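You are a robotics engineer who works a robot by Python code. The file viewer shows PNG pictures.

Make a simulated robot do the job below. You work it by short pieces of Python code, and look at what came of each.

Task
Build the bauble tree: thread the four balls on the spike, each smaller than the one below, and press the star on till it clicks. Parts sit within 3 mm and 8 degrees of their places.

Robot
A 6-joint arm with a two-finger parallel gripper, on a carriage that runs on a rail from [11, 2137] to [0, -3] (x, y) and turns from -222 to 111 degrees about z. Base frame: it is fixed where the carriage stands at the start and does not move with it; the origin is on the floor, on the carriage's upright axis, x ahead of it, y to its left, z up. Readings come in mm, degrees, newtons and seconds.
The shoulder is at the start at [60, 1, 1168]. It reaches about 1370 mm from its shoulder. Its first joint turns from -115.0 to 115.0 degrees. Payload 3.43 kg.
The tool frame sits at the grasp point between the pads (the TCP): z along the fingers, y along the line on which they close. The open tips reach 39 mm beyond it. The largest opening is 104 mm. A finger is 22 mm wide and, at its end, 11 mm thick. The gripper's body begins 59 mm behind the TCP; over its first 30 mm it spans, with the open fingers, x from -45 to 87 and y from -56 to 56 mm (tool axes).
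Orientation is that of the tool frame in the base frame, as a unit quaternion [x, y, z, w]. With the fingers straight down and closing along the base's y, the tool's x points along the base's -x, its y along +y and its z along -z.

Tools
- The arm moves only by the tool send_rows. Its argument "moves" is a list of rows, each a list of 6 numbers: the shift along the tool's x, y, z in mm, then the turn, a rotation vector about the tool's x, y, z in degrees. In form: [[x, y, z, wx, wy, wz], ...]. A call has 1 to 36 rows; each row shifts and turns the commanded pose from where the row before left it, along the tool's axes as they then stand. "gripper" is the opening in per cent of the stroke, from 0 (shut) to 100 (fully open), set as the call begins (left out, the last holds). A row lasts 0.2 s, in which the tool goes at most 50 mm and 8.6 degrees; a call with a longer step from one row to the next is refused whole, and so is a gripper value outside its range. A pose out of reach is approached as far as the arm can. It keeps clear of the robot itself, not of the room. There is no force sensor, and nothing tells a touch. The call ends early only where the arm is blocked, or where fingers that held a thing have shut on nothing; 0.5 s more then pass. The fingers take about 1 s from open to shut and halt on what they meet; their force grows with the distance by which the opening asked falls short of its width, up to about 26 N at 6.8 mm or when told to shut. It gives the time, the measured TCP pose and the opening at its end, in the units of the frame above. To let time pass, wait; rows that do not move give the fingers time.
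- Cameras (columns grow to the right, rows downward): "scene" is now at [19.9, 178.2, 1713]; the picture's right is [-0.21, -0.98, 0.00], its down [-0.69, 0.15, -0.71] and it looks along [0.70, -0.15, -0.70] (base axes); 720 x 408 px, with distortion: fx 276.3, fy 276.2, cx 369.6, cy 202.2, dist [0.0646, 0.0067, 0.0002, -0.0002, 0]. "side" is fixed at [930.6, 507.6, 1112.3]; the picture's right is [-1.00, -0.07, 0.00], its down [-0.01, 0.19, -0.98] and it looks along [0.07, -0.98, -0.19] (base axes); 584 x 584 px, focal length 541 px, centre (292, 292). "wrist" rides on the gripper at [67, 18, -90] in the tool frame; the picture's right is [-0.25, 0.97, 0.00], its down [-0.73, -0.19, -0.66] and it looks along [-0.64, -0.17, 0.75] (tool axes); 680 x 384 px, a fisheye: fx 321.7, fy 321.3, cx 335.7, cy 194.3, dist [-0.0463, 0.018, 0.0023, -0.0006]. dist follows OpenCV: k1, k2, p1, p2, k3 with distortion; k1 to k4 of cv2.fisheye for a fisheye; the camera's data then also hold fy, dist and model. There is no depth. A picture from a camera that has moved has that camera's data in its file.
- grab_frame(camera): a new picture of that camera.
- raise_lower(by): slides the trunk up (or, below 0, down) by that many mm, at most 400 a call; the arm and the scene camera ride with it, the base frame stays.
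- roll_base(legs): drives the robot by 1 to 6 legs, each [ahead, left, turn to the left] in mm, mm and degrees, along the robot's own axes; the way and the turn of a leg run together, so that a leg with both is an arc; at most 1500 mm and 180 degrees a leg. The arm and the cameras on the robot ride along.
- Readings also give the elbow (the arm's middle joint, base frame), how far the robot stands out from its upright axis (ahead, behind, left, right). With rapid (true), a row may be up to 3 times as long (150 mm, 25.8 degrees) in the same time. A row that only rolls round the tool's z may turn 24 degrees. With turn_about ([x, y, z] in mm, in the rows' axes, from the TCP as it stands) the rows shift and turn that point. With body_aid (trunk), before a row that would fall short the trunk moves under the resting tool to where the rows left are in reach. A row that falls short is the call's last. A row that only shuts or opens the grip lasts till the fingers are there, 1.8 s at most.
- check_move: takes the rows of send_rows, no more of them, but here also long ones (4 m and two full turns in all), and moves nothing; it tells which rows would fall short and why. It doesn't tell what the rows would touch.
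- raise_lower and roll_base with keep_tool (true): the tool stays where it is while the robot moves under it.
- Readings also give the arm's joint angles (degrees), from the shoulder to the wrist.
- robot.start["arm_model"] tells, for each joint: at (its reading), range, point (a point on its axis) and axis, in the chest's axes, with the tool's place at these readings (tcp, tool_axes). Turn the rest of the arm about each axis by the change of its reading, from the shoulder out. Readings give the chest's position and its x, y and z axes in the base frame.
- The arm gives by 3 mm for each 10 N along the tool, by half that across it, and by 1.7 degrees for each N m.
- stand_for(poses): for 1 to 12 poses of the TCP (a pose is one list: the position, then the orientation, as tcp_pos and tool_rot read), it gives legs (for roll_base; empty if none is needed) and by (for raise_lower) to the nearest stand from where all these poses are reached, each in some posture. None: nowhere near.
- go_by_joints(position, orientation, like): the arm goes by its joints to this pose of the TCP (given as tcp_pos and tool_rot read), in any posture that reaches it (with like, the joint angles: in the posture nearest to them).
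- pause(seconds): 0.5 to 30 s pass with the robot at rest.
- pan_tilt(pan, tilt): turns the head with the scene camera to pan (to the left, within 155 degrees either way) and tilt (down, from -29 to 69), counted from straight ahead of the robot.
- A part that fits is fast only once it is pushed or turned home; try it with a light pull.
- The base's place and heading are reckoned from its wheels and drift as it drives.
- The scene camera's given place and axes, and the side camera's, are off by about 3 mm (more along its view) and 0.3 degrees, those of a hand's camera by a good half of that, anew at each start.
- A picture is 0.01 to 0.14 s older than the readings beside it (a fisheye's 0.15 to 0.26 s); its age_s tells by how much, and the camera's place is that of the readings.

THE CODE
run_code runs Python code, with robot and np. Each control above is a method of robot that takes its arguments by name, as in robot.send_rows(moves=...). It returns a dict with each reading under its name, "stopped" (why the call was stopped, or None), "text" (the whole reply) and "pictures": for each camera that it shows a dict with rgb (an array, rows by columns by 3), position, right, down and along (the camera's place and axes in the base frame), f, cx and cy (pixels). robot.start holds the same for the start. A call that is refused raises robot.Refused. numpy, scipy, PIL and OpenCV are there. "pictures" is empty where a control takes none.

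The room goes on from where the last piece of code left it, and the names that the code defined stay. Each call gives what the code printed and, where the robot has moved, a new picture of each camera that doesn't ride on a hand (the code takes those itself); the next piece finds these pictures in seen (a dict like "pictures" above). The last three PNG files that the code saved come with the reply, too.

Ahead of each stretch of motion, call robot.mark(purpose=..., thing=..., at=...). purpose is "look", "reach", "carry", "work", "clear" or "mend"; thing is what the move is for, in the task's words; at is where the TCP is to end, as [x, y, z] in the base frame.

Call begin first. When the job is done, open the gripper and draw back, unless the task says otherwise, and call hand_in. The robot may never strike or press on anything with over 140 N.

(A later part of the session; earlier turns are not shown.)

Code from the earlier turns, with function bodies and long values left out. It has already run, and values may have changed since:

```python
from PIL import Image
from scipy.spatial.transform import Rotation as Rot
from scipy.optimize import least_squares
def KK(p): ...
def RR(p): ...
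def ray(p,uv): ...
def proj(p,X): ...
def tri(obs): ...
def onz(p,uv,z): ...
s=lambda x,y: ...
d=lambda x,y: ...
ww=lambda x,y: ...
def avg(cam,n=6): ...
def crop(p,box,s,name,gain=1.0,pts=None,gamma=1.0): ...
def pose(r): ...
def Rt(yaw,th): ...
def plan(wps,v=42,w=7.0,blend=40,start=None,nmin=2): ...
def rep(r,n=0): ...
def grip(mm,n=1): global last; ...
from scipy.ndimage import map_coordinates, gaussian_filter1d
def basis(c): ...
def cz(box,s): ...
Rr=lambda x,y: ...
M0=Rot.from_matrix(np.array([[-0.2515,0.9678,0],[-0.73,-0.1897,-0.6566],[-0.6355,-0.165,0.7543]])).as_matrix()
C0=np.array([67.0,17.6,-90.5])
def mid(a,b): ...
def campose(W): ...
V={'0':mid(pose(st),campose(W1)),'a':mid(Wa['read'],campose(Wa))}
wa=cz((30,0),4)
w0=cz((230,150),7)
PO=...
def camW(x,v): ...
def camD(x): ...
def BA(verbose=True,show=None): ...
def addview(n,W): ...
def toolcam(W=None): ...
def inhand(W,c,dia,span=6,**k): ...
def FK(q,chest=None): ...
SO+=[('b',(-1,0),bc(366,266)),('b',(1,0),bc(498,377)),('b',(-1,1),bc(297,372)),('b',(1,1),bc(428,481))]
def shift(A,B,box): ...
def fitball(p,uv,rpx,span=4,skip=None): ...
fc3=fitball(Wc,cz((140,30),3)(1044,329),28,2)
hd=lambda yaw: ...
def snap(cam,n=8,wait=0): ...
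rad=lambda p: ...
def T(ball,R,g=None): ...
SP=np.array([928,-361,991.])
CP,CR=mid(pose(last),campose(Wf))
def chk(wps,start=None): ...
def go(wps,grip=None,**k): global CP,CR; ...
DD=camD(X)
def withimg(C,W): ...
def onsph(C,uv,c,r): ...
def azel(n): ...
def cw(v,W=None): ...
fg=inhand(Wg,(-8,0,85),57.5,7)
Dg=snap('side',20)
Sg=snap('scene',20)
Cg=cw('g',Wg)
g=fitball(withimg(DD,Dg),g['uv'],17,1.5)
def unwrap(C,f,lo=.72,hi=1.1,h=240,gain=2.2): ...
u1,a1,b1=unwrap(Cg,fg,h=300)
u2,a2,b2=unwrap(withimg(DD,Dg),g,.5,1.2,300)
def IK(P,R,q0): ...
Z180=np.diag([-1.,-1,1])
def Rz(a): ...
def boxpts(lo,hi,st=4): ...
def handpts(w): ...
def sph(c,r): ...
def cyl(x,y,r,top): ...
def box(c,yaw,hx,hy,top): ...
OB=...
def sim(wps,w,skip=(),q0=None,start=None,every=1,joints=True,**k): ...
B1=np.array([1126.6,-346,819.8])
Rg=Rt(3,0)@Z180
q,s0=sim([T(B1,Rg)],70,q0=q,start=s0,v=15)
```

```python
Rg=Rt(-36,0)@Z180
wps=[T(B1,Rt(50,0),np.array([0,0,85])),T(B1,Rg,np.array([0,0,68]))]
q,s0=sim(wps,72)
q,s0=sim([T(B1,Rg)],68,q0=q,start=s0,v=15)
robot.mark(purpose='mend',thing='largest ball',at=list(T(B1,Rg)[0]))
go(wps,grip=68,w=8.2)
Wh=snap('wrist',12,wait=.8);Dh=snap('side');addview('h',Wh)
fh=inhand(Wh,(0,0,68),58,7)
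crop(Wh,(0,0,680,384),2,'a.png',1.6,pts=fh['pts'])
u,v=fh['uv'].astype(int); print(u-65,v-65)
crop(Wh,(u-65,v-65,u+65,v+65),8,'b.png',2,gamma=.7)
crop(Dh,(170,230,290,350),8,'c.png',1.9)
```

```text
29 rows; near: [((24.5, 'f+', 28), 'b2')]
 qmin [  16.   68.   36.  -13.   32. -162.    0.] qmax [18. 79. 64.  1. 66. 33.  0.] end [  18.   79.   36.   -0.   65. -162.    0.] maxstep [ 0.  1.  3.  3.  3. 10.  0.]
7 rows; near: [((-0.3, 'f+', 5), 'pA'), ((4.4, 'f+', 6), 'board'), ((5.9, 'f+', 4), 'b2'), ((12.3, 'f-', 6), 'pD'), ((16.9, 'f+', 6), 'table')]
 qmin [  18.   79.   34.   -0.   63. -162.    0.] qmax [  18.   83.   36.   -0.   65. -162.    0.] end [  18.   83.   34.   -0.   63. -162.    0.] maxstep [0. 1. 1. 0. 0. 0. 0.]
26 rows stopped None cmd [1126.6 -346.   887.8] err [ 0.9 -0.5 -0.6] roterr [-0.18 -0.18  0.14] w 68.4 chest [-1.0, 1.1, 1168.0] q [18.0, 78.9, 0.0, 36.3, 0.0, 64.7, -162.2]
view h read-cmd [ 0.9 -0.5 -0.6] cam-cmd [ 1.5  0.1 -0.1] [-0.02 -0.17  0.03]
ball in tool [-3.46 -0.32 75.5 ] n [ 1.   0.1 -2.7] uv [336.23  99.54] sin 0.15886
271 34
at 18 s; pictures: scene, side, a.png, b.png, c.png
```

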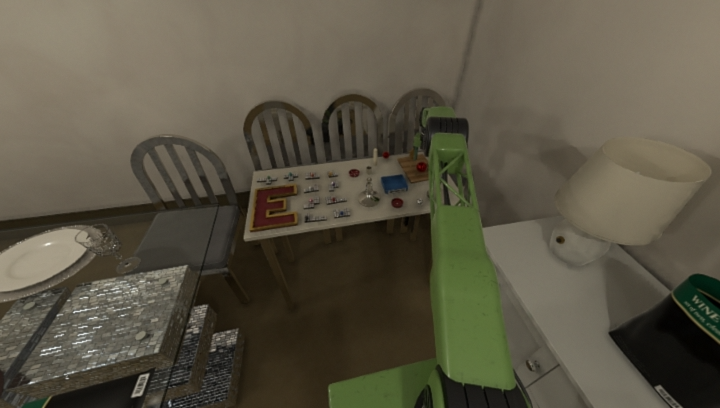

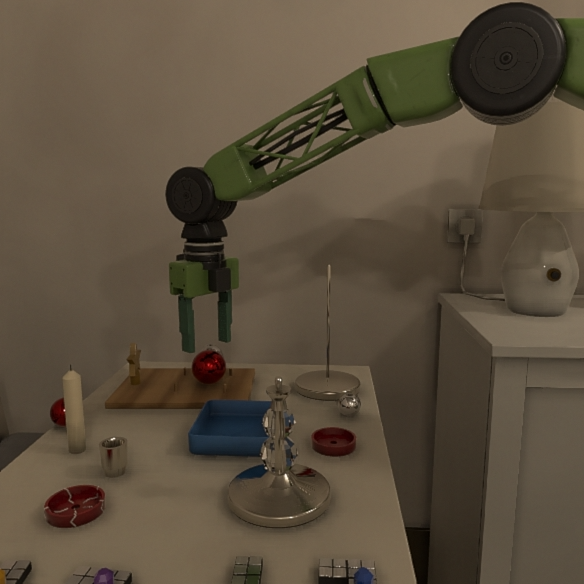

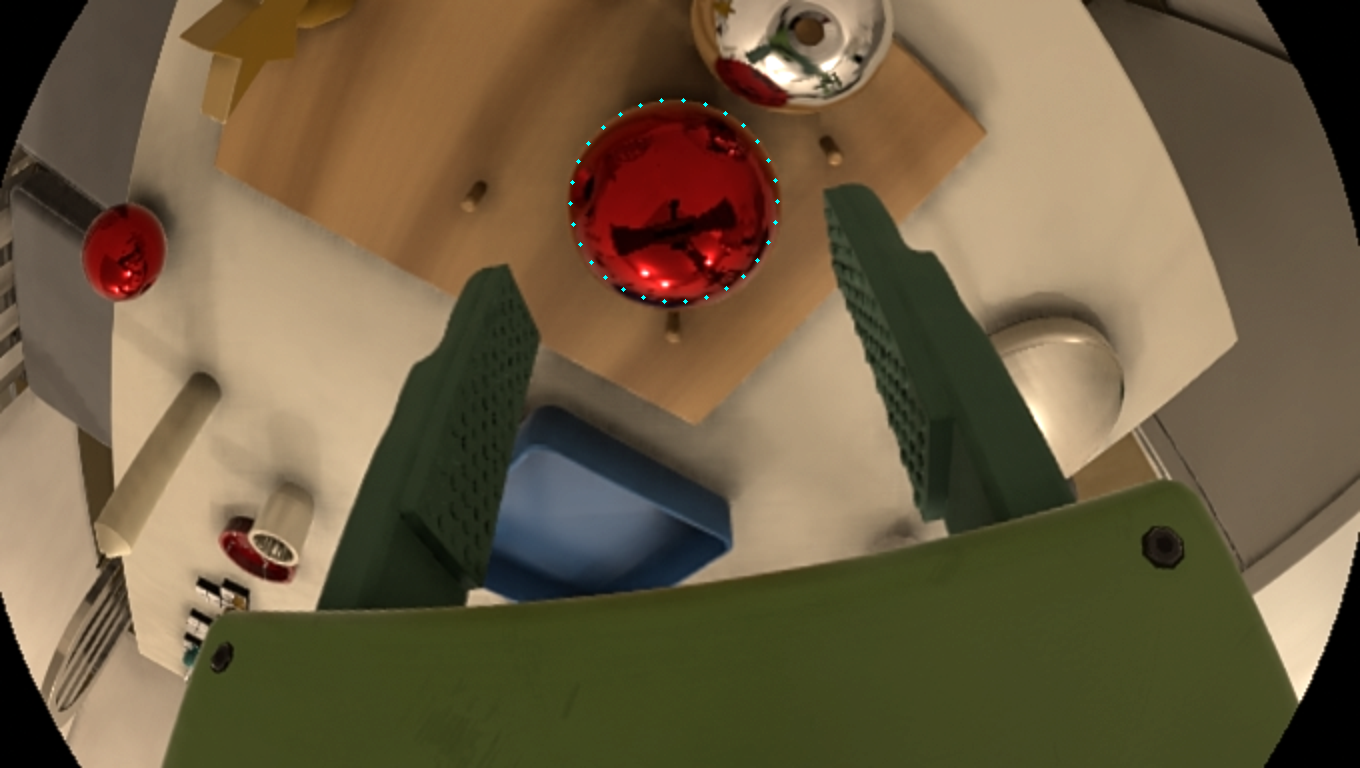

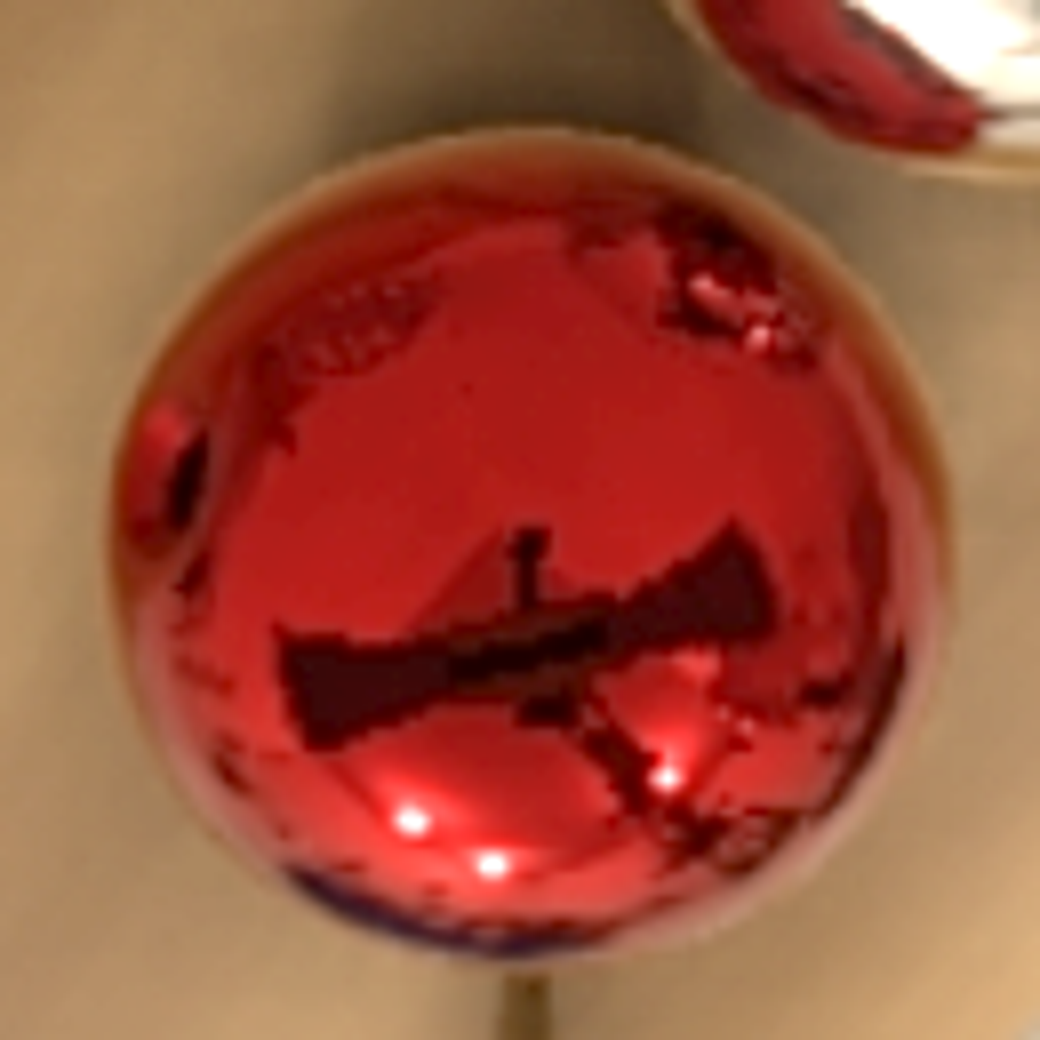

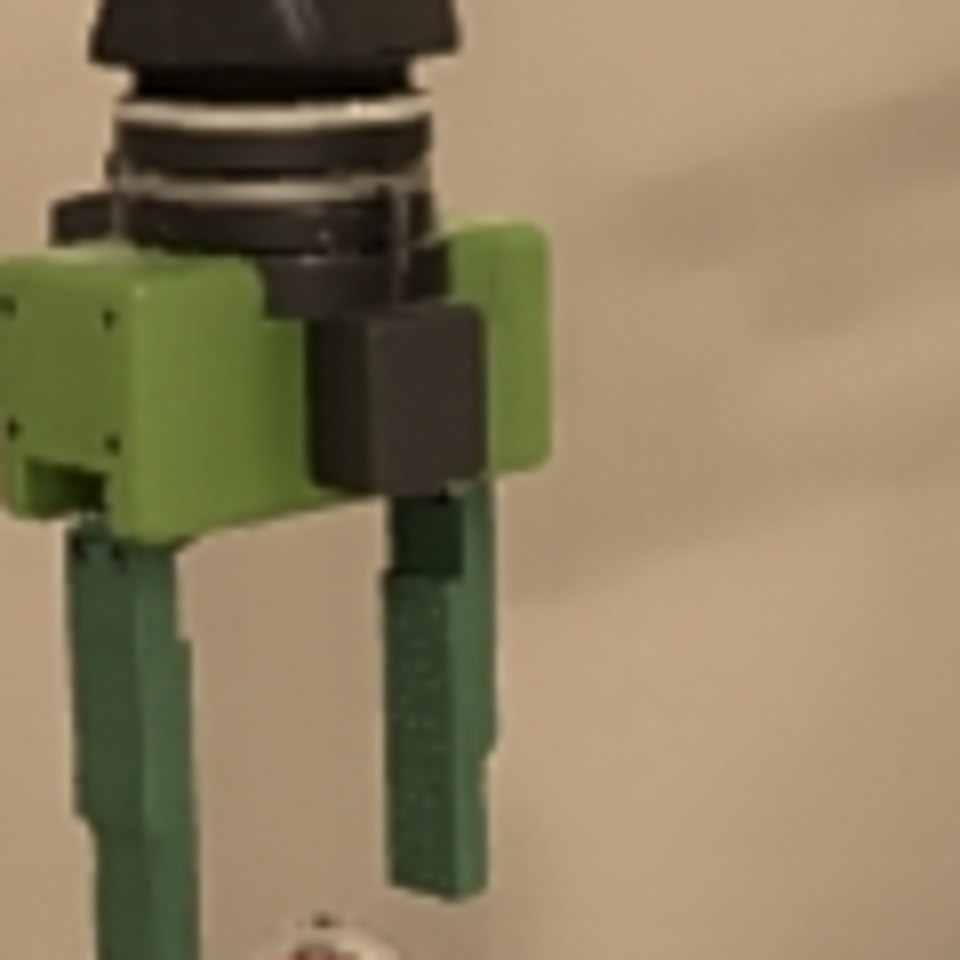

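```python
def circ(C,pts):
    E=np.array([ray(C,p) for p in pts]);v=np.linalg.lstsq(E,np.ones(len(E)),rcond=None)[0];c=v/np.linalg.norm(v);al=np.arccos(1/np.linalg.norm(v))
    return dict(uv=proj(C,C['position']+200*c),al=al,c=c)
hz=cz((271,34),8);gz=cz((269,39),8);h2=cz((0,0),2)
fh=circ(cw('h'),[hz(108,545),hz(958,550),hz(535,124),hz(530,973)]);fg=circ(cw('g'),[gz(140,510),gz(914,515),gz(528,130),gz(540,899)])
print(fh['uv'],np.sin(fh['al']),fg['uv'],np.sin(fg['al']))
for k in ('c','dd','f'):
    pass
for k in PO: PO[k]=[o for o in PO[k] if o[0]!='b']
SO=[o for o in SO if o[0]!='b']; PO.pop('pegDbase'); PO.pop('starL'); V.pop('dd')
PO['b1n']=[('g',fg['uv']),('h',fh['uv']),('d',g['uv'])]
PO['pegA']+=[('g',h2(528,215)),('h',h2(836,158))];PO['pegC']+=[('g',h2(650,24)),('h',h2(674,337))]
PO['pegD']=[('a',wa(928,247)),('g',h2(857,154)),('h',h2(469,205))]
PO['bc_fr']+=[('g',h2(399,233)),('h',h2(987,132))];PO['bc_nl']+=[('g',h2(1073,177)),('h',h2(216,167))]
PO['bc_nr']=[('h',h2(696,423)),('0',w0(866,674))];PO['h2']+=[('g',h2(599,368)),('h',h2(809,26)),('f',cz((130,0),11)(360,418))]
PO['b3']=[('c',fc3['uv']+[0,-.6]),('g',h2(1202,157)),('h',h2(125,251)),('f',cz((140,0),3.5)(1091,49))]
PO['startop']+=[('h',h2(213,118))]
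X=BA();DD=camD(X)
B1=X['p']['b1n'];print([2*np.sin(f['al'])*np.linalg.norm(B1-cw(v)['position']) for f,v in ((fh,'h'),(fg,'g'))])
Ch=cw('h');cc=Ch['position']+ray(Ch,fh['uv'])*29/np.sin(fh['al'])
nb=onsph(Ch,hz(165,487),cc,28.45);print(nb,azel(nb))
```

```text
[337.12860572 101.75710126] 0.16464420475827737 [334.37591967 102.57534906] 0.1496348241316746
d [-0.59  0.1  -0.56  0.04 -0.17 -0.18]
w [ 1.81  0.13  0.08 -0.04 -0.11 -0.08]
f [ 10.65  39.14 -30.71   1.33]
s [  14.95   55.15  -78.87 -103.41]
z [-6.68 -4.78]
0 [ 0.07 -0.2  -0.17 -0.02  0.06 -0.02]
a [ 0.41  0.68 -0.11  0.07  0.05  0.08]
b [-0. -0. -0.  0. -0.  0.]
c [-0.04 -0.91 -0.29 -0.06  0.06 -0.07]
f [ 0.17  0.24  0.    0.01 -0.    0.12]
g [ 0.29 -0.29  0.36 -0.02 -0.09  0.02]
h [-0.08 -0.57  0.94  0.09 -0.09 -0.26]
fing 3.9 scr 1.0 []
b1 [1180.  -264.8  820.4] sd [0.7 0.7 0.8] [-0.3 -0.4 -0.6 -0.5]
b2 [1137.5 -405.3  813.4] sd [1.3 2.9 1.9] [-1.   0.9 -1.   2.4]
h1 [1179.3 -265.   847.5] sd [0.7 0.7 0.8] [0.  0.7 0.3 1.1]
h2 [1137.2 -405.8  838. ] sd [0.4 0.6 0.7] [-0.7  0.5 -1.1  0.3  2.6 -1.9  1.8  0.2  0.7  0.6]
wick [1248.4 -118.9  896.8] sd [0.7 0.8 0.7] [-0.1  0.1 -0.   0. ]
pegA [1095.7 -383.   803.9] sd [0.4 0.6 0.9] [ 1.  -2.4  0.8 -2.3 -0.3  1.1 -0.2 -0.1]
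pegB [1177.5 -383.7  803.1] sd [1.2 1.9 1.3] [-1.3  0.2 -1.8  0.5]
bc_fr [1059.2 -425.4  790.1] sd [0.5 0.7 0.9] [ 1.8  0.3 -0.   0.8 -0.6 -1.  -0.3  0.9  0.1  0.9]
bc_nl [1266.8 -252.7  791.6] sd [0.6 0.6 0.7] [-0.7 -1.5  0.3  0.1  0.6  0.7 -0.7  0.1]
startop [1233.4 -323.6  867. ] sd [0.9 1.  1.4] [ 4.1 -4.8 21.3 -3.7  0.1 -0.8]
b4 [ 894.3 -257.8  794. ] sd [0.6 1.  1. ] [ 0.1 -2.5 -0.7 -0.6]
h4 [ 894.5 -258.2  809.2] sd [0.6 1.  0.9] [-0.  -0.  -0.1 -0. ]
sb [ 927.3 -361.7  798.2] sd [0.6 1.2 1.1] [-0.2  1.4  0.3  0.5]
pegC [1090.8 -302.6  804.6] sd [0.4 0.5 0.8] [ 1.3 -0.6  0.2 -0.1 -0.5 -0.4]
b1n [1125.7 -345.6  819. ] sd [0.4 0.5 0.7] [-0.8 -0.1 -0.6 -0.  -0.2 -0.4]
pegD [1171.  -302.9  804.9] sd [0.5 0.5 0.8] [ 2.5  1.1 -0.3 -0.2  1.3 -0.2]
bc_nr [1049.1 -266.2  789.9] sd [0.8 0.8 1.2] [-0.   0.1  0.   0.2]
b3 [1299.5 -194.4  800.1] sd [1.1 0.7 0.9] [-1.3 -0.4  0.1  0.5 -0.8  1.1  0.2 -0.7]
[np.float64(57.9166039332894), np.float64(58.37758566197802)]
[0.85404129 0.21981327 0.47148233] [14.4 28.1]
at 18 s; pictures: none, as the robot has not moved
```

```python
PO['startop']=PO['startop'][:-1]
OB.update(b2=sph((1137.2,-405.6,814.5),25.2),pA=cyl(1095.7,-383,2.5,805.5),pB=cyl(1176,-383,2.5,805.5),pC=cyl(1090.8,-302.6,2.5,805.5),pD=cyl(1171,-303,2.5,805.5),pE=cyl(1180,-265,2.5,805.5),board=box((1162,-337),3.6,111,80,791.3))
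def upright(n,az):
    # tool rotation that puts tool-frame axis n upright, fingers pointing to azimuth az
    n=np.array(n)/np.linalg.norm(n);h=np.array([0,0,1.])-n[2]*n;h/=np.linalg.norm(h)
    return np.c_[hd(az),hd(az+90),[0,0,1]]@np.c_[h,np.cross(n,h),n].T
gb=np.array([0,0,11.])
for yaw,th in ((50,0),(50,-8),(47,-12),(53,-12)):
    Rg=Rt(yaw,th);print(yaw,th,Rg.T@nb)
    q,s0=sim([T(B1,Rg,np.array([0,0,70]))],66)
    q,s0=sim([T(B1,Rg)],68,q0=q,start=s0,v=10)
n=Rg.T@nb
for az in (-35,-50,-70,-90):
    Rp=upright(n,az);print(az)
    sim([T(B1+[0,0,60],Rg),T([1070,-330,960],Rt(-30,10)),T([1030,-345,1050],upright(n,az)),T(SP+[0,0,50],Rp),T([928,-361,840],Rp)],58,q0=q,start=s0)
```

```text
50 0 [-0.7173539  -0.51294034 -0.47148233]
16 rows; near: [((25.5, 'f-', 15), 'b2')]
 qmin [  18.   79.   36.   -0.   65. -160.    0.] qmax [ 18.  79.  37.  -0.  65. -68.   0.] end [ 18.  79.  37.  -0.  65. -68.   0.] maxstep [0. 0. 0. 0. 0. 7. 0.]
9 rows; near: [((2.4, 'f-', 5), 'b2'), ((5.8, 'f+', 6), 'pC'), ((6.3, 'f+', 8), 'board'), ((14.1, 'f-', 6), 'pB'), ((18.1, 'f+', 8), 'table')]
 qmin [ 18.  79.  34.  -0.  63. -68.   0.] qmax [ 18.  83.  36.  -0.  65. -68.   0.] end [ 18.  83.  34.  -0.  63. -68.   0.] maxstep [0. 1. 0. 0. 0. 0. 0.]
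50 -8 [-0.644755   -0.51294034 -0.56673027]
16 rows; near: [((28.5, 'f+', 0), 'b2')]
 qmin [  16.   79.   28.   -8.   64. -160.    0.] qmax [ 18.  82.  37.  -0.  73. -64.   0.] end [ 16.  82.  28.  -8.  73. -64.   0.] maxstep [0. 0. 1. 1. 1. 7. 0.]
9 rows; near: [((1.4, 'f-', 6), 'b2'), ((5.0, 'f-', 8), 'board'), ((6.0, 'f+', 8), 'pC'), ((14.1, 'f-', 6), 'pB'), ((16.8, 'f-', 8), 'table')]
 qmin [ 16.  82.  27.  -8.  71. -64.   0.] qmax [ 17.  85.  28.  -8.  73. -64.   0.] end [ 17.  85.  27.  -8.  71. -64.   0.] maxstep [0. 1. 0. 0. 0. 0. 0.]
47 -12 [-0.62894827 -0.47469397 -0.61570261]
17 rows; near: [((28.5, 'f+', 0), 'b2')]
 qmin [  15.   79.   19.  -11.   64. -160.    0.] qmax [ 18.  86.  37.  -0.  81. -60.   0.] end [ 15.  86.  19. -11.  81. -60.   0.] maxstep [0. 1. 3. 1. 2. 7. 0.]
9 rows; near: [((-1.6, 'f-', 8), 'b2'), ((4.5, 'f-', 8), 'board'), ((6.3, 'f+', 6), 'pC'), ((13.8, 'f-', 7), 'pB'), ((16.3, 'f-', 8), 'table')]
 qmin [ 15.  86.  19. -11.  77. -60.   0.] qmax [ 16.  88.  20. -11.  81. -60.   0.] end [ 16.  88.  20. -11.  77. -60.   0.] maxstep [0. 0. 0. 0. 1. 0. 0.]
53 -12 [-0.57643109 -0.54978077 -0.60453974]
16 rows; near: [((28.5, 'f+', 0), 'b2')]
 qmin [  15.   79.   25.  -11.   64. -160.    0.] qmax [ 18.  84.  37.  -0.  76. -65.   0.] end [ 15.  84.  25. -11.  76. -65.   0.] maxstep [0. 1. 2. 1. 2. 7. 0.]
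9 rows; near: [((3.0, 'f-', 8), 'b2'), ((4.5, 'f-', 8), 'board'), ((6.6, 'f+', 6), 'pC'), ((14.2, 'f-', 6), 'pB'), ((16.3, 'f-', 8), 'table')]
 qmin [ 15.  84.  24. -12.  74. -65.   0.] qmax [ 16.  87.  25. -11.  76. -65.   0.] end [ 16.  87.  24. -12.  74. -65.   0.] maxstep [0. 0. 0. 0. 0. 0. 0.]
-35
32 rows; near: [((0.3, 'f+', 31), 'disc'), ((1.4, 'f-', 0), 'b2'), ((10.3, 'f-', 27), 'spike'), ((13.2, 'f+', 0), 'pC'), ((19.8, 'f+', 31), 'table'), ((20.0, 'f-', 0), 'board'), ((20.5, 'f-', 0), 'pB')]
 qmin [  16.   50.   25. -162.   15.  -65.    0.] qmax [ 20.  86. 109.  -3.  74. 133.   0.] end [  20.   65.  106. -162.   43.  133.    0.] maxstep [ 1.  3.  5. 29.  6. 24.  0.]
-50
31 rows; near: [((0.3, 'f+', 30), 'disc'), ((1.4, 'f-', 0), 'b2'), ((10.3, 'f-', 26), 'spike'), ((13.2, 'f+', 0), 'pC'), ((19.8, 'f+', 30), 'table'), ((19.9, 'f+', 0), 'board'), ((20.4, 'f-', 0), 'pB'), ((29.3, 'body', 30), 'b4')]
 qmin [  14.   51.   25. -140.   23.  -65.    0.] qmax [ 18.  86. 106.  -3.  74. 127.   0.] end [  17.   65.  103. -140.   43.  127.    0.] maxstep [ 1.  3.  5. 20.  5. 16.  0.]
-70
30 rows; near: [((0.3, 'f+', 29), 'disc'), ((1.4, 'f-', 0), 'b2'), ((10.3, 'f-', 25), 'spike'), ((13.2, 'f+', 0), 'pC'), ((19.8, 'f+', 29), 'table'), ((20.1, 'f+', 0), 'board'), ((20.5, 'f-', 0), 'pB'), ((32.5, 'body', 29), 'b4')]
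 qmin [  11.   53.   25. -110.   33.  -65.    0.] qmax [ 18.  86. 100.  -3.  74. 116.   0.] end [  13.   66.   97. -110.   45.  116.    0.] maxstep [ 1.  3.  6. 14.  4. 12.  0.]
-90
31 rows; near: [((0.3, 'f+', 30), 'disc'), ((1.4, 'f-', 0), 'b2'), ((10.3, 'f-', 26), 'spike'), ((13.1, 'f+', 0), 'pC'), ((19.8, 'f+', 30), 'table'), ((19.9, 'f+', 0), 'board'), ((20.4, 'f-', 0), 'pB'), ((25.8, 'cam', 30), 'b4')]
 qmin [ 10.  56.  25. -83.  39. -65.   0.] qmax [ 18.  86.  91.  -3.  74. 106.   0.] end [ 12.  68.  88. -83.  52. 106.   0.] maxstep [ 1.  3.  7. 11.  5. 11.  0.]
at 18 s; pictures: none, as the robot has not moved
```

```python
CP=CP+np.array([.6,-.5,0.2])
Rg=Rt(54,-12);gb=np.array([0,0,11.5])
wps=[T(B1,Rg,np.array([0,0,62])),T(B1,Rg)]
sim(wps,66,v=18,w=8,blend=6)
robot.mark(purpose='mend',thing='largest ball',at=list(T(B1,Rg)[0]))
go(wps,grip=65,v=18,w=8,blend=6)
Wi=snap('wrist',12,wait=.8);Di=snap('side');addview('i',Wi)
fi=inhand(Wi,gb,58,5)
crop(Wi,(140,0,540,280),3,'a.png',1.7,pts=fi['pts'])
crop(Di,(130,290,270,410),7,'b.png',1.9)
```

```text
Traceback (most recent call last):
  File "code29", line 5, in <module>
    sim(wps,66,v=18,w=8,blend=6)
    ~~~^^^^^^^^^^^^^^^^^^^^^^^^^
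TypeError: sim() got multiple values for argument 'w'
at 18 s; pictures: none, as the robot has not moved
```

```python
sim(wps,66,v=18,blend=6)
robot.mark(purpose='mend',thing='largest ball',at=list(T(B1,Rg)[0]))
go(wps,grip=65,v=18,w=8,blend=6)
Wi=snap('wrist',12,wait=.8);Di=snap('side');addview('i',Wi)
fi=inhand(Wi,gb,58,5)
crop(Wi,(140,0,540,280),3,'a.png',1.7,pts=fi['pts'])
crop(Di,(130,290,270,410),7,'b.png',1.9)
```

```text
19 rows; near: [((3.7, 'f-', 17), 'b2'), ((5.3, 'f+', 18), 'board'), ((7.8, 'f+', 18), 'pC'), ((15.2, 'f-', 17), 'pB'), ((17.1, 'f+', 18), 'table')]
 qmin [  15.   79.   25.  -12.   64. -160.    0.] qmax [ 18.  87.  37.  -0.  75. -66.   0.] end [ 16.  87.  25. -12.  73. -66.   0.] maxstep [0. 1. 2. 1. 2. 7. 0.]
17 rows stopped None cmd [1127.1 -343.6  830.2] err [-0.3  2.   0.7] roterr [ 0.17 -0.18  0.17] w 64.3 chest [-1.1, 1.1, 1168.0] q [15.7, 85.9, 0.0, 26.0, -11.6, 72.5, -66.0]
view i read-cmd [-0.3  2.   0.7] cam-cmd [0.8 0.6 1.8] [ 0.28 -0.11  0.1 ]
ball in tool [-3.05 -2.89 20.6 ] n [-4.9 -5.3 -5.5] uv [330.56 154.01] sin 0.21667
at 22 s; pictures: scene, side, a.png, b.png
```

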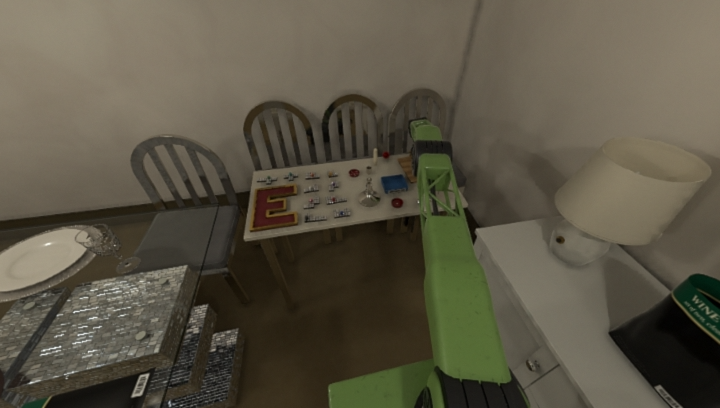

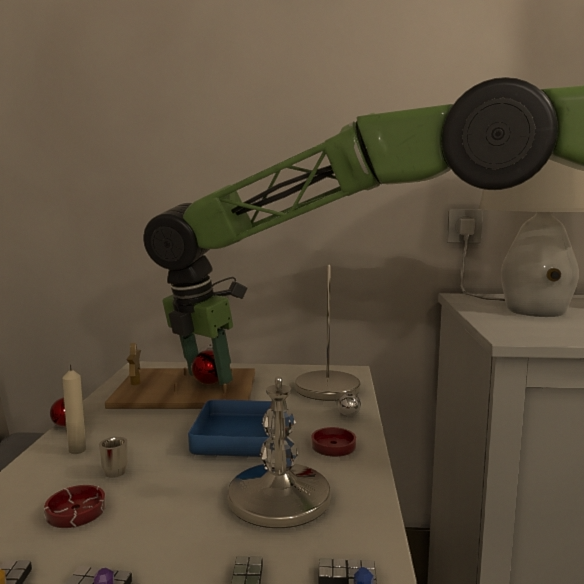

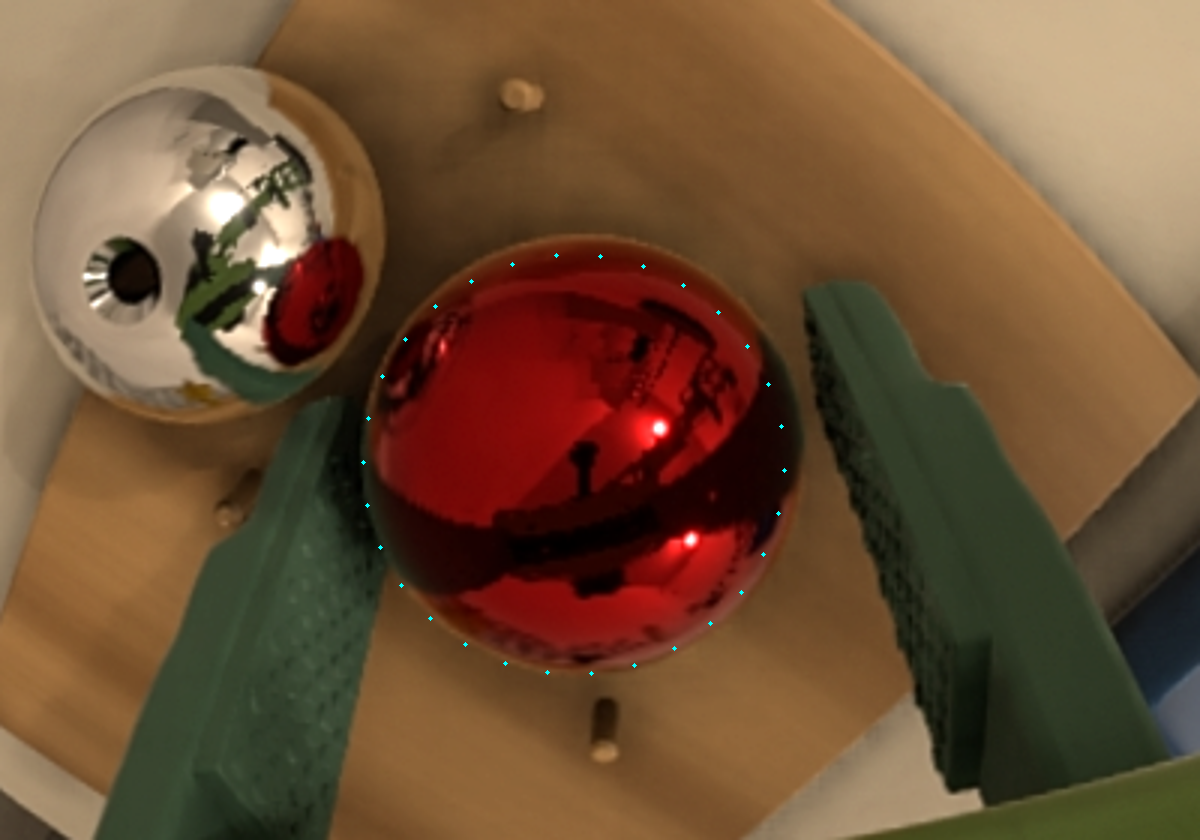

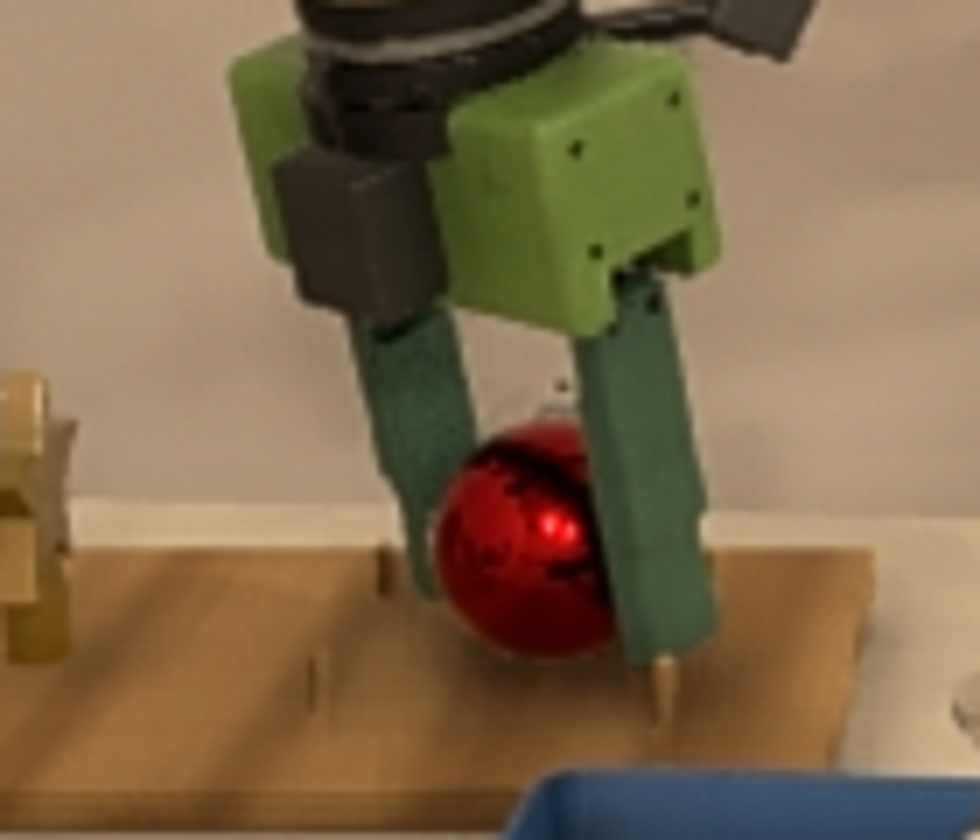

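```python
def manual(z,l,r,t,b,dia):
    C=toolcam();f=circ(C,[z(l,(t+b)/2),z(r,(t+b)/2),z((l+r)/2,t),z((l+r)/2,b)]);f['X']=C['position']+f['c']*dia/2/np.sin(f['al']);print('manual',f['X'].round(2));return f
iz=cz((140,0),3)
fi=manual(iz,361,804,233,673,58)
grip(50,2)
Wj=snap('wrist',10,wait=.5);Dj=snap('side')
fj=inhand(Wj,fi['X'],58,2.5)
crop(Wj,(140,0,540,280),3,'a.png',1.7,pts=fj['pts'])
a=np.hstack([crop(W,(245,62,425,242),4,None,2.2,gamma=.7) for W in (Wi,Wj)]);Image.fromarray(a).save('b.png')
```

```text
manual [ 1.26 -0.42 16.2 ]
0 rows stopped None cmd [1127.1 -343.6  830.2] err [-0.2  2.   0.3] roterr [ 0.17 -0.18  0.17] w 56.8 chest [-1.0, 1.1, 1168.0] q [15.7, 86.0, 0.0, 26.0, -11.6, 72.5, -66.0]
ball in tool [ 0.99  0.38 14.52] n [2.1 2.5 0.8] uv [335.77 152.66] sin 0.2299
at 22 s; pictures: scene, side, a.png, b.png
```

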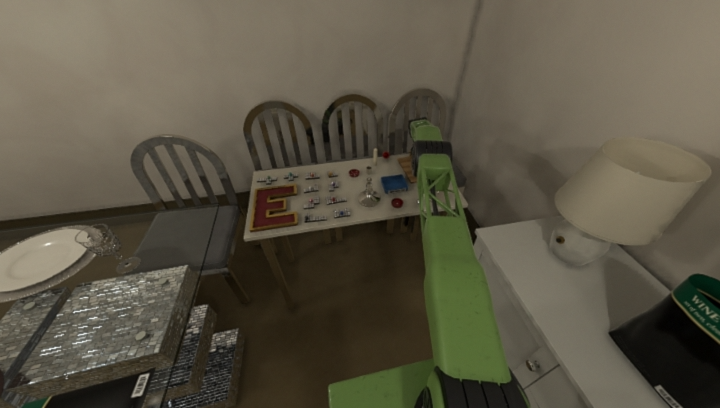

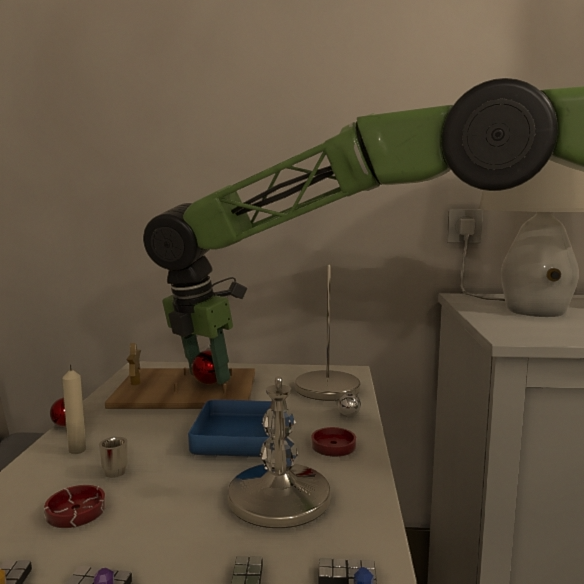

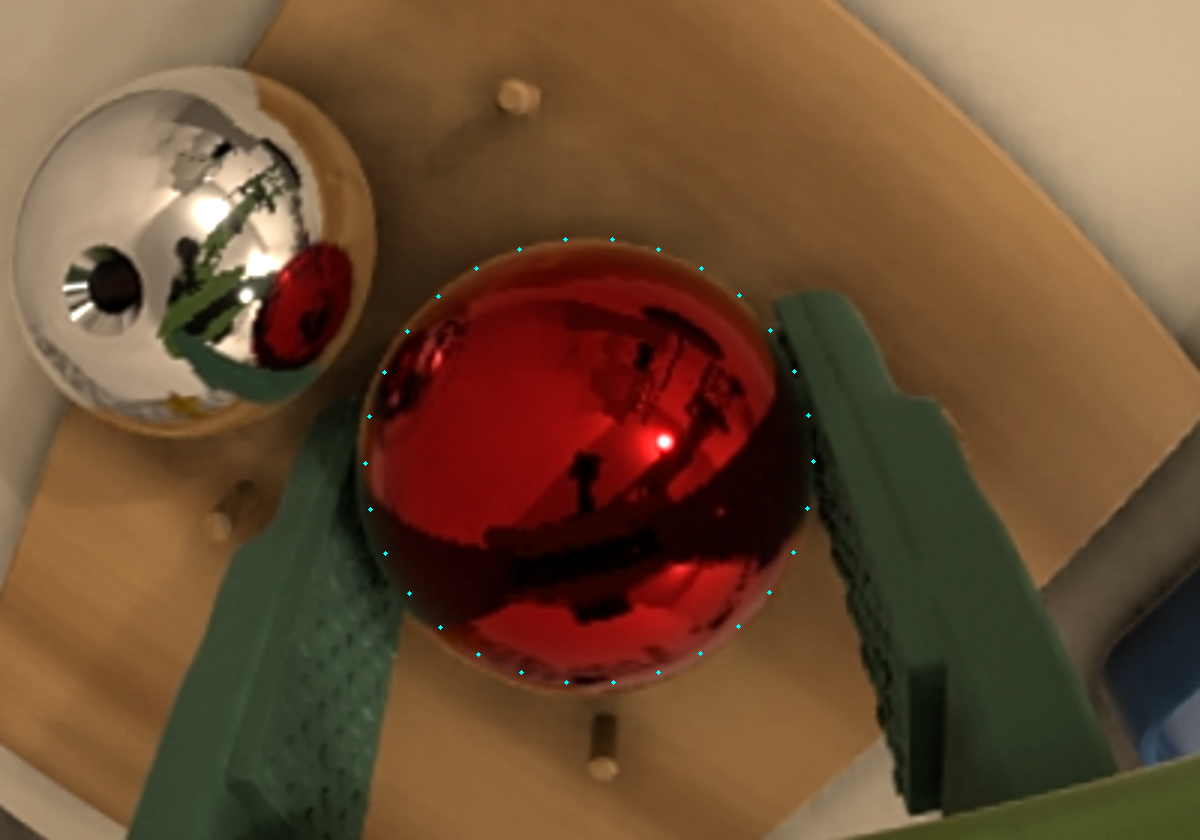

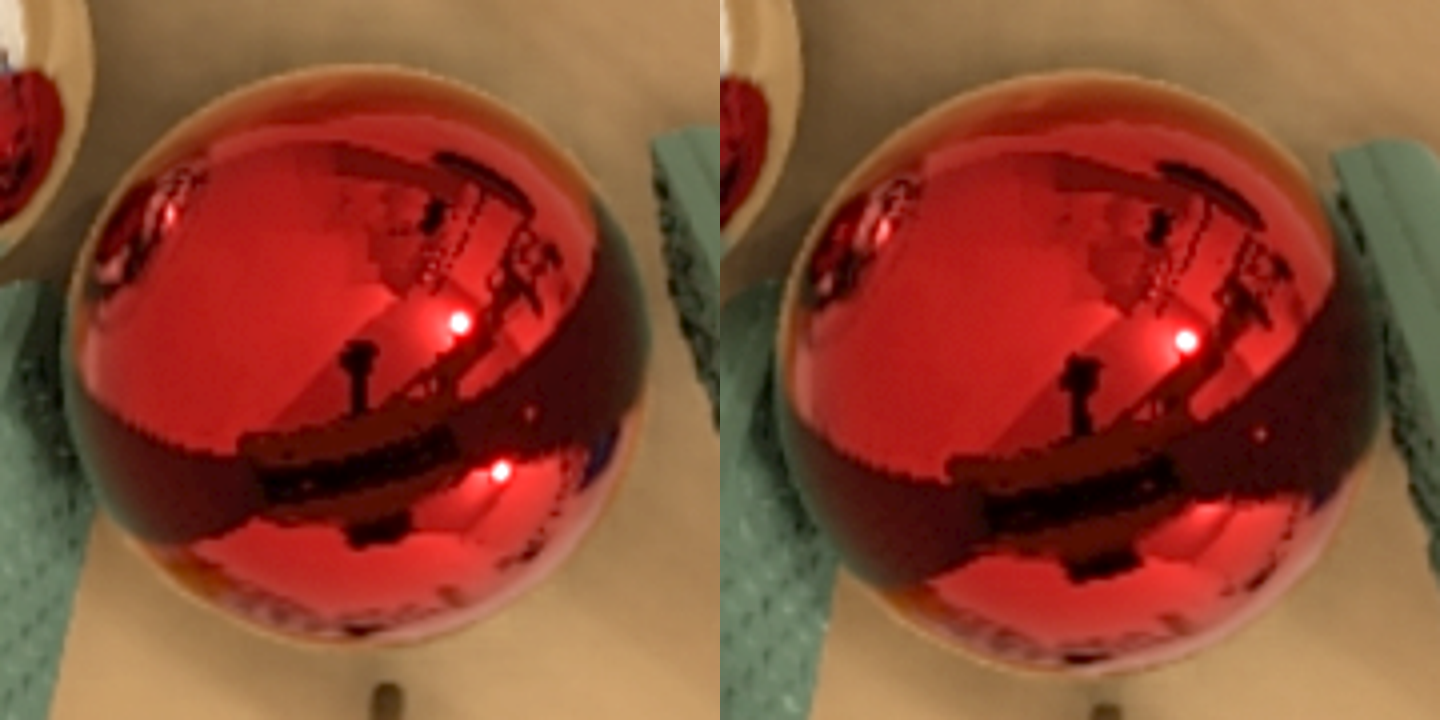

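```python
print(shift(Di,Dj,(165,285,235,335)),shift(Di,Dj,(150,220,200,265)))
print([ (n,globals()[n]['age_s']) for n in ('Wa','Wb','Wc','Wd','We','Wf','Wg','Wh','Wi','Wj','Di','Dj')])
print(Wi['position'],Wj['position'])
Wk=snap('wrist',4);print(Wk['age_s'],shift(Wj,Wk,(290,15,340,50)),shift(Wj,Wk,(145,20,270,150)))
print(last['clock'])
Ci=cw('i');print(proj(Ci,[X['p']['pegA'],X['p']['pegD'],X['p']['h2']]),iz(516,95),iz(604,752),iz(121,280),iz(512,97),iz(603,768),iz(103,290))
```

```text
(0.985, array([-0.19,  0.3 ])) (0.992, array([-0.16,  0.31]))
[('Wa', 0.225), ('Wb', 0.217), ('Wc', 0.233), ('Wd', 0.233), ('We', 0.232), ('Wf', 0.213), ('Wg', 0.245), ('Wh', 0.224), ('Wi', 0.221), ('Wj', 0.22), ('Di', 0.029), ('Dj', 0.029)]
[1086.  -371.1  934.3] [1086.2 -371.1  933.9]
0.22 (0.996, array([ 0.01, -0.  ])) (1.0, array([-0.,  0.]))
22.4
[[311.83754551  33.94665794]
 [342.80083654 256.07229479]
 [173.76208433  99.3039143 ]] [311.5         31.16666667] [340.83333333 250.16666667] [179.83333333  92.83333333] [310.16666667  31.83333333] [340.5 255.5] [173.83333333  96.16666667]
at 22 s; pictures: none, as the robot has not moved
```

```python
def _go(wps,grip=None,pre=0,post=2,**k):
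    global CP,CR,last
    rows,poses=plan(wps,**k); rows=[[0]*6]*pre+rows+[[0]*6]*post
    kw={} if grip is None else dict(gripper=float(np.clip(grip/104*100,0,100)))
    last=robot.send_rows(moves=rows,**kw)
    CP,CR=poses[-1]; rep(last,len(rows)); return last
addview('j',Wj);V.pop('i')
fj=manual(iz,358,814,237,692,58); gb=fj['X'].copy()
n1=V['j'][1].T@nb;print(n1)
for az in (-50,-60):
  Rp=upright(n1,az);print('cam dir',azel(Rp@(gb-C0)))
  for tilt in (35,42):
    Rm=Rot.from_euler('x',tilt,degrees=True).as_matrix()@Rp
    for pos in ([1010,-335,1030],[1020,-345,1000]):
        P,R=T(pos,Rm);vd=DD['position']-pos;vd/=np.linalg.norm(vd)
        print(az,tilt,pos,'mouth off view',np.degrees(np.arccos(-(R@n1)@vd)).round(),'tip px',proj(toolcam(),R.T@(SP-P)).round(),'view in tool',(R.T@vd).round(2))
Rp=upright(n1,-50);Rm=Rot.from_euler('x',40,degrees=True).as_matrix()@Rp
b0=CP+CR@gb
wps=[T(b0-CR[:,2]*60,CR),T([1015,-335,1025],Rm)]
q,s0=sim(wps,57,v=30,blend=20)
sim([T([985,-345,1045],Rp),T(SP+[0,0,42],Rp)],57,q0=q,start=s0)
```

```text
view j read-cmd [-0.2  2.   0.3] cam-cmd [1.  0.6 1.4] [ 0.29 -0.1   0.1 ]
manual [ 2.    0.26 12.14]
[-0.56795099 -0.56265544 -0.60070836]
cam dir [-34.1  -7. ]
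-50 35 [1010, -335, 1030] mouth off view 61.0 tip px [134.   3.] view in tool [ 0.25  0.93 -0.29]
-50 35 [1020, -345, 1000] mouth off view 63.0 tip px [94. 34.] view in tool [ 0.24  0.92 -0.32]
-50 42 [1010, -335, 1030] mouth off view 54.0 tip px [124.  17.] view in tool [ 0.31  0.93 -0.18]
-50 42 [1020, -345, 1000] mouth off view 56.0 tip px [90. 42.] view in tool [ 0.3   0.93 -0.22]
cam dir [-44.1  -7. ]
-60 35 [1010, -335, 1030] mouth off view 61.0 tip px [141.  18.] view in tool [ 0.37  0.86 -0.34]
-60 35 [1020, -345, 1000] mouth off view 63.0 tip px [98. 44.] view in tool [ 0.36  0.85 -0.38]
-60 42 [1010, -335, 1030] mouth off view 54.0 tip px [133.  31.] view in tool [ 0.43  0.87 -0.24]
-60 42 [1020, -345, 1000] mouth off view 56.0 tip px [94. 51.] view in tool [ 0.42  0.87 -0.27]
17 rows; near: [((4.2, 'f-', 0), 'b2'), ((11.7, 'f+', 0), 'pC'), ((16.1, 'f-', 0), 'board'), ((20.1, 'f-', 0), 'pB'), ((27.9, 'f-', 0), 'table')]
 qmin [ 15.  53.  25. -12.  10. -66.   0.] qmax [ 21.  86.  89.  38.  74. -33.   0.] end [ 21.  53.  89.  38.  10. -40.   0.] maxstep [1. 4. 8. 6. 6. 5. 0.]
10 rows; near: [((14.5, 'f+', 9), 'spike')]
 qmin [  15.   50.   89. -130.    4.  -34.    0.] qmax [ 20.  52. 106.  32.  35. 113.   0.] end [  16.   50.  106. -130.   35.  113.    0.] maxstep [ 1.  0.  3. 85.  7. 82.  0.]
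at 22 s; pictures: none, as the robot has not moved
```

```python
Rm=Rt(-55,14)
wps=[T(b0-CR[:,2]*65,CR),T([1060,-325,950],Rm)]
q,s0=sim(wps,57,v=25,blend=20)
sim([T([1010,-335,1045],Rot.from_matrix([Rm,Rp,Rp]).mean().as_matrix()),T(SP+[0,0,45],Rp)],57,q0=q,start=s0)
robot.mark(purpose='carry',thing='largest ball',at=list(T([928,-361,840],Rp)[0]))
go(wps,v=25,blend=20,w=8)
Wk=snap('wrist',10);Dk=snap('side',16);addview('k',Wk)
fk=inhand(Wk,gb,58,2.5)
crop(Wk,(140,0,540,280),3,'a.png',1.7,pts=fk['pts'])
bk=V['k'][0]+V['k'][1]@gb;u,v=proj(DD,bk).astype(int);print(u-28,v-28)
a=np.hstack([crop(Dk,(u-28,v-28,u+28,v+28),13,None,2.4,gamma=.7,pts=q) for q in (None,proj(DD,[bk,bk-V['k'][1]@n1*28.4]))]);Image.fromarray(a).save('b.png')
```

```text
21 rows; near: [((4.1, 'f-', 0), 'b2'), ((11.7, 'f+', 0), 'pC'), ((15.0, 'f-', 0), 'board'), ((19.9, 'f-', 0), 'pB'), ((26.8, 'f-', 0), 'table')]
 qmin [ 15.  63.  25. -14.  38. -66.   0.] qmax [17. 86. 69. -8. 75. 49.  0.] end [ 16.  63.  69. -14.  38.  49.   0.] maxstep [0. 2. 4. 1. 3. 8. 0.]
12 rows; near: [((16.5, 'f+', 11), 'spike')]
 qmin [  14.   50.   70. -130.   27.   50.    0.] qmax [ 16.  62. 106. -16.  37. 112.   0.] end [  16.   50.  106. -130.   35.  112.    0.] maxstep [ 1.  2.  5. 17.  3. 12.  0.]
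21 rows stopped None cmd [1059.2 -324.3  962.3] err [-1.6  1.1  0.2] roterr [-0.22 -0.01 -0.11] w 56.8 chest [-1.0, 1.1, 1168.0] q [16.2, 62.7, 0.0, 69.1, -14.5, 37.9, 49.5]
view k read-cmd [-1.6  1.1  0.2] cam-cmd [-1.6  0.8 -0.1] [-0.07 -0.15 -0.13]
ball in tool [ 0.12 -0.19 13.59] n [ 0.1  2.  -1.4] uv [334.93 156.05] sin 0.23029
216 264
at 27 s; pictures: scene, side, a.png, b.png
```

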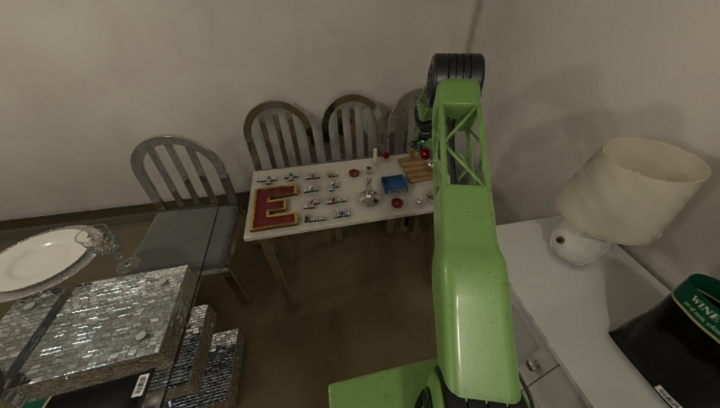

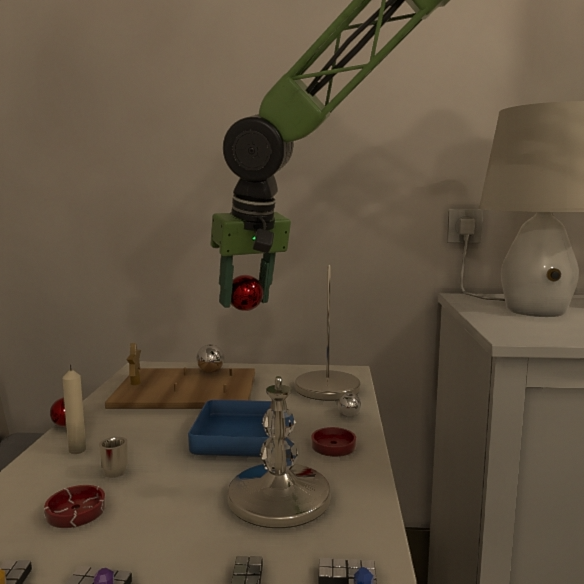

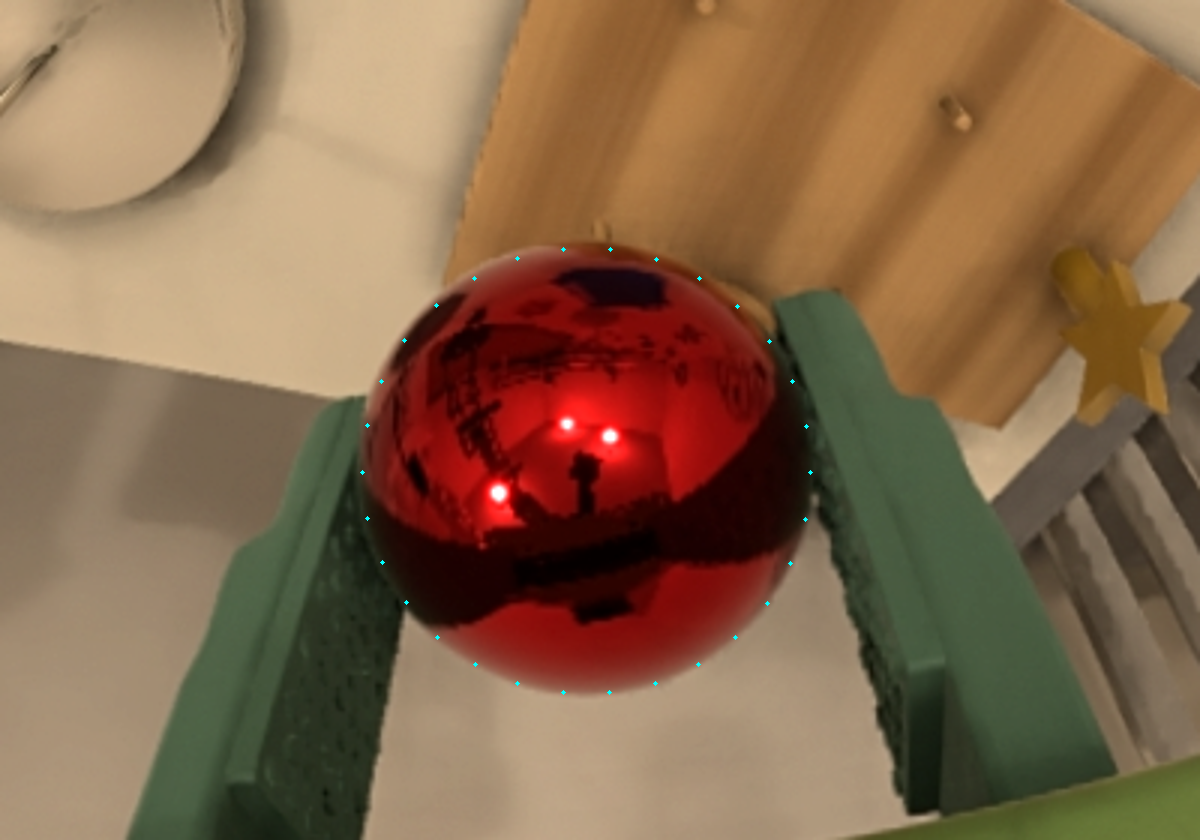

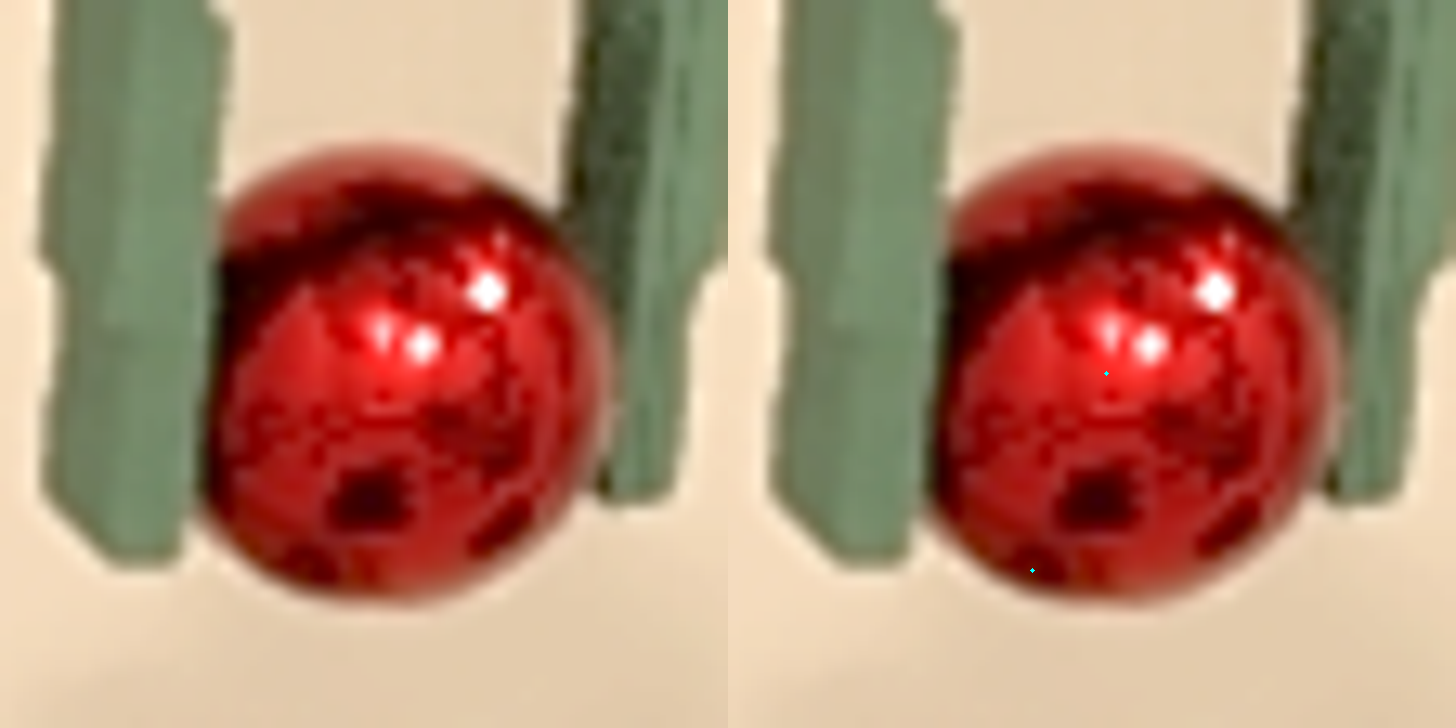

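```python
CP=CP+np.array([-.6,.5,0.1])
gb=np.array([1.3,0.1,12.6])
go([T([1010,-335,1045],Rot.from_matrix([Rm,Rp,Rp]).mean().as_matrix()),T(SP+[0,0,42],Rp)],v=28,blend=25)
Wl=snap('wrist',16);Dl=snap('side',16);addview('l',Wl)
Cl=cw('l',Wl);Pl,Rl=V['l']
crop(Wl,(230,10,460,250),4.5,'a.png',1.8,pts=proj(Cl,[SP,SP-[0,0,20],Pl+Rl@(gb-28.4*n1),Pl+Rl@(gb+28.4*n1),Pl+Rl@gb]))
crop(Dl,(295,205,365,295),11,'b.png',1.8,pts=proj(DD,[SP,Pl+Rl@gb]))
```

```text
14 rows stopped None cmd [ 922.6 -353.2 1041.4] err [ 1.7 -1.3 -0.1] roterr [-0.06 -0.06  0.01] w 56.8 chest [-1.2, 1.0, 1168.0] q [16.5, 50.4, 0.0, 106.2, -130.3, 35.4, 113.1]
view l read-cmd [ 1.7 -1.3 -0.1] cam-cmd [ 1.6 -1.5  0.2] [ 0.03 -0.17 -0.07]
at 30 s; pictures: scene, side, a.png, b.png
```

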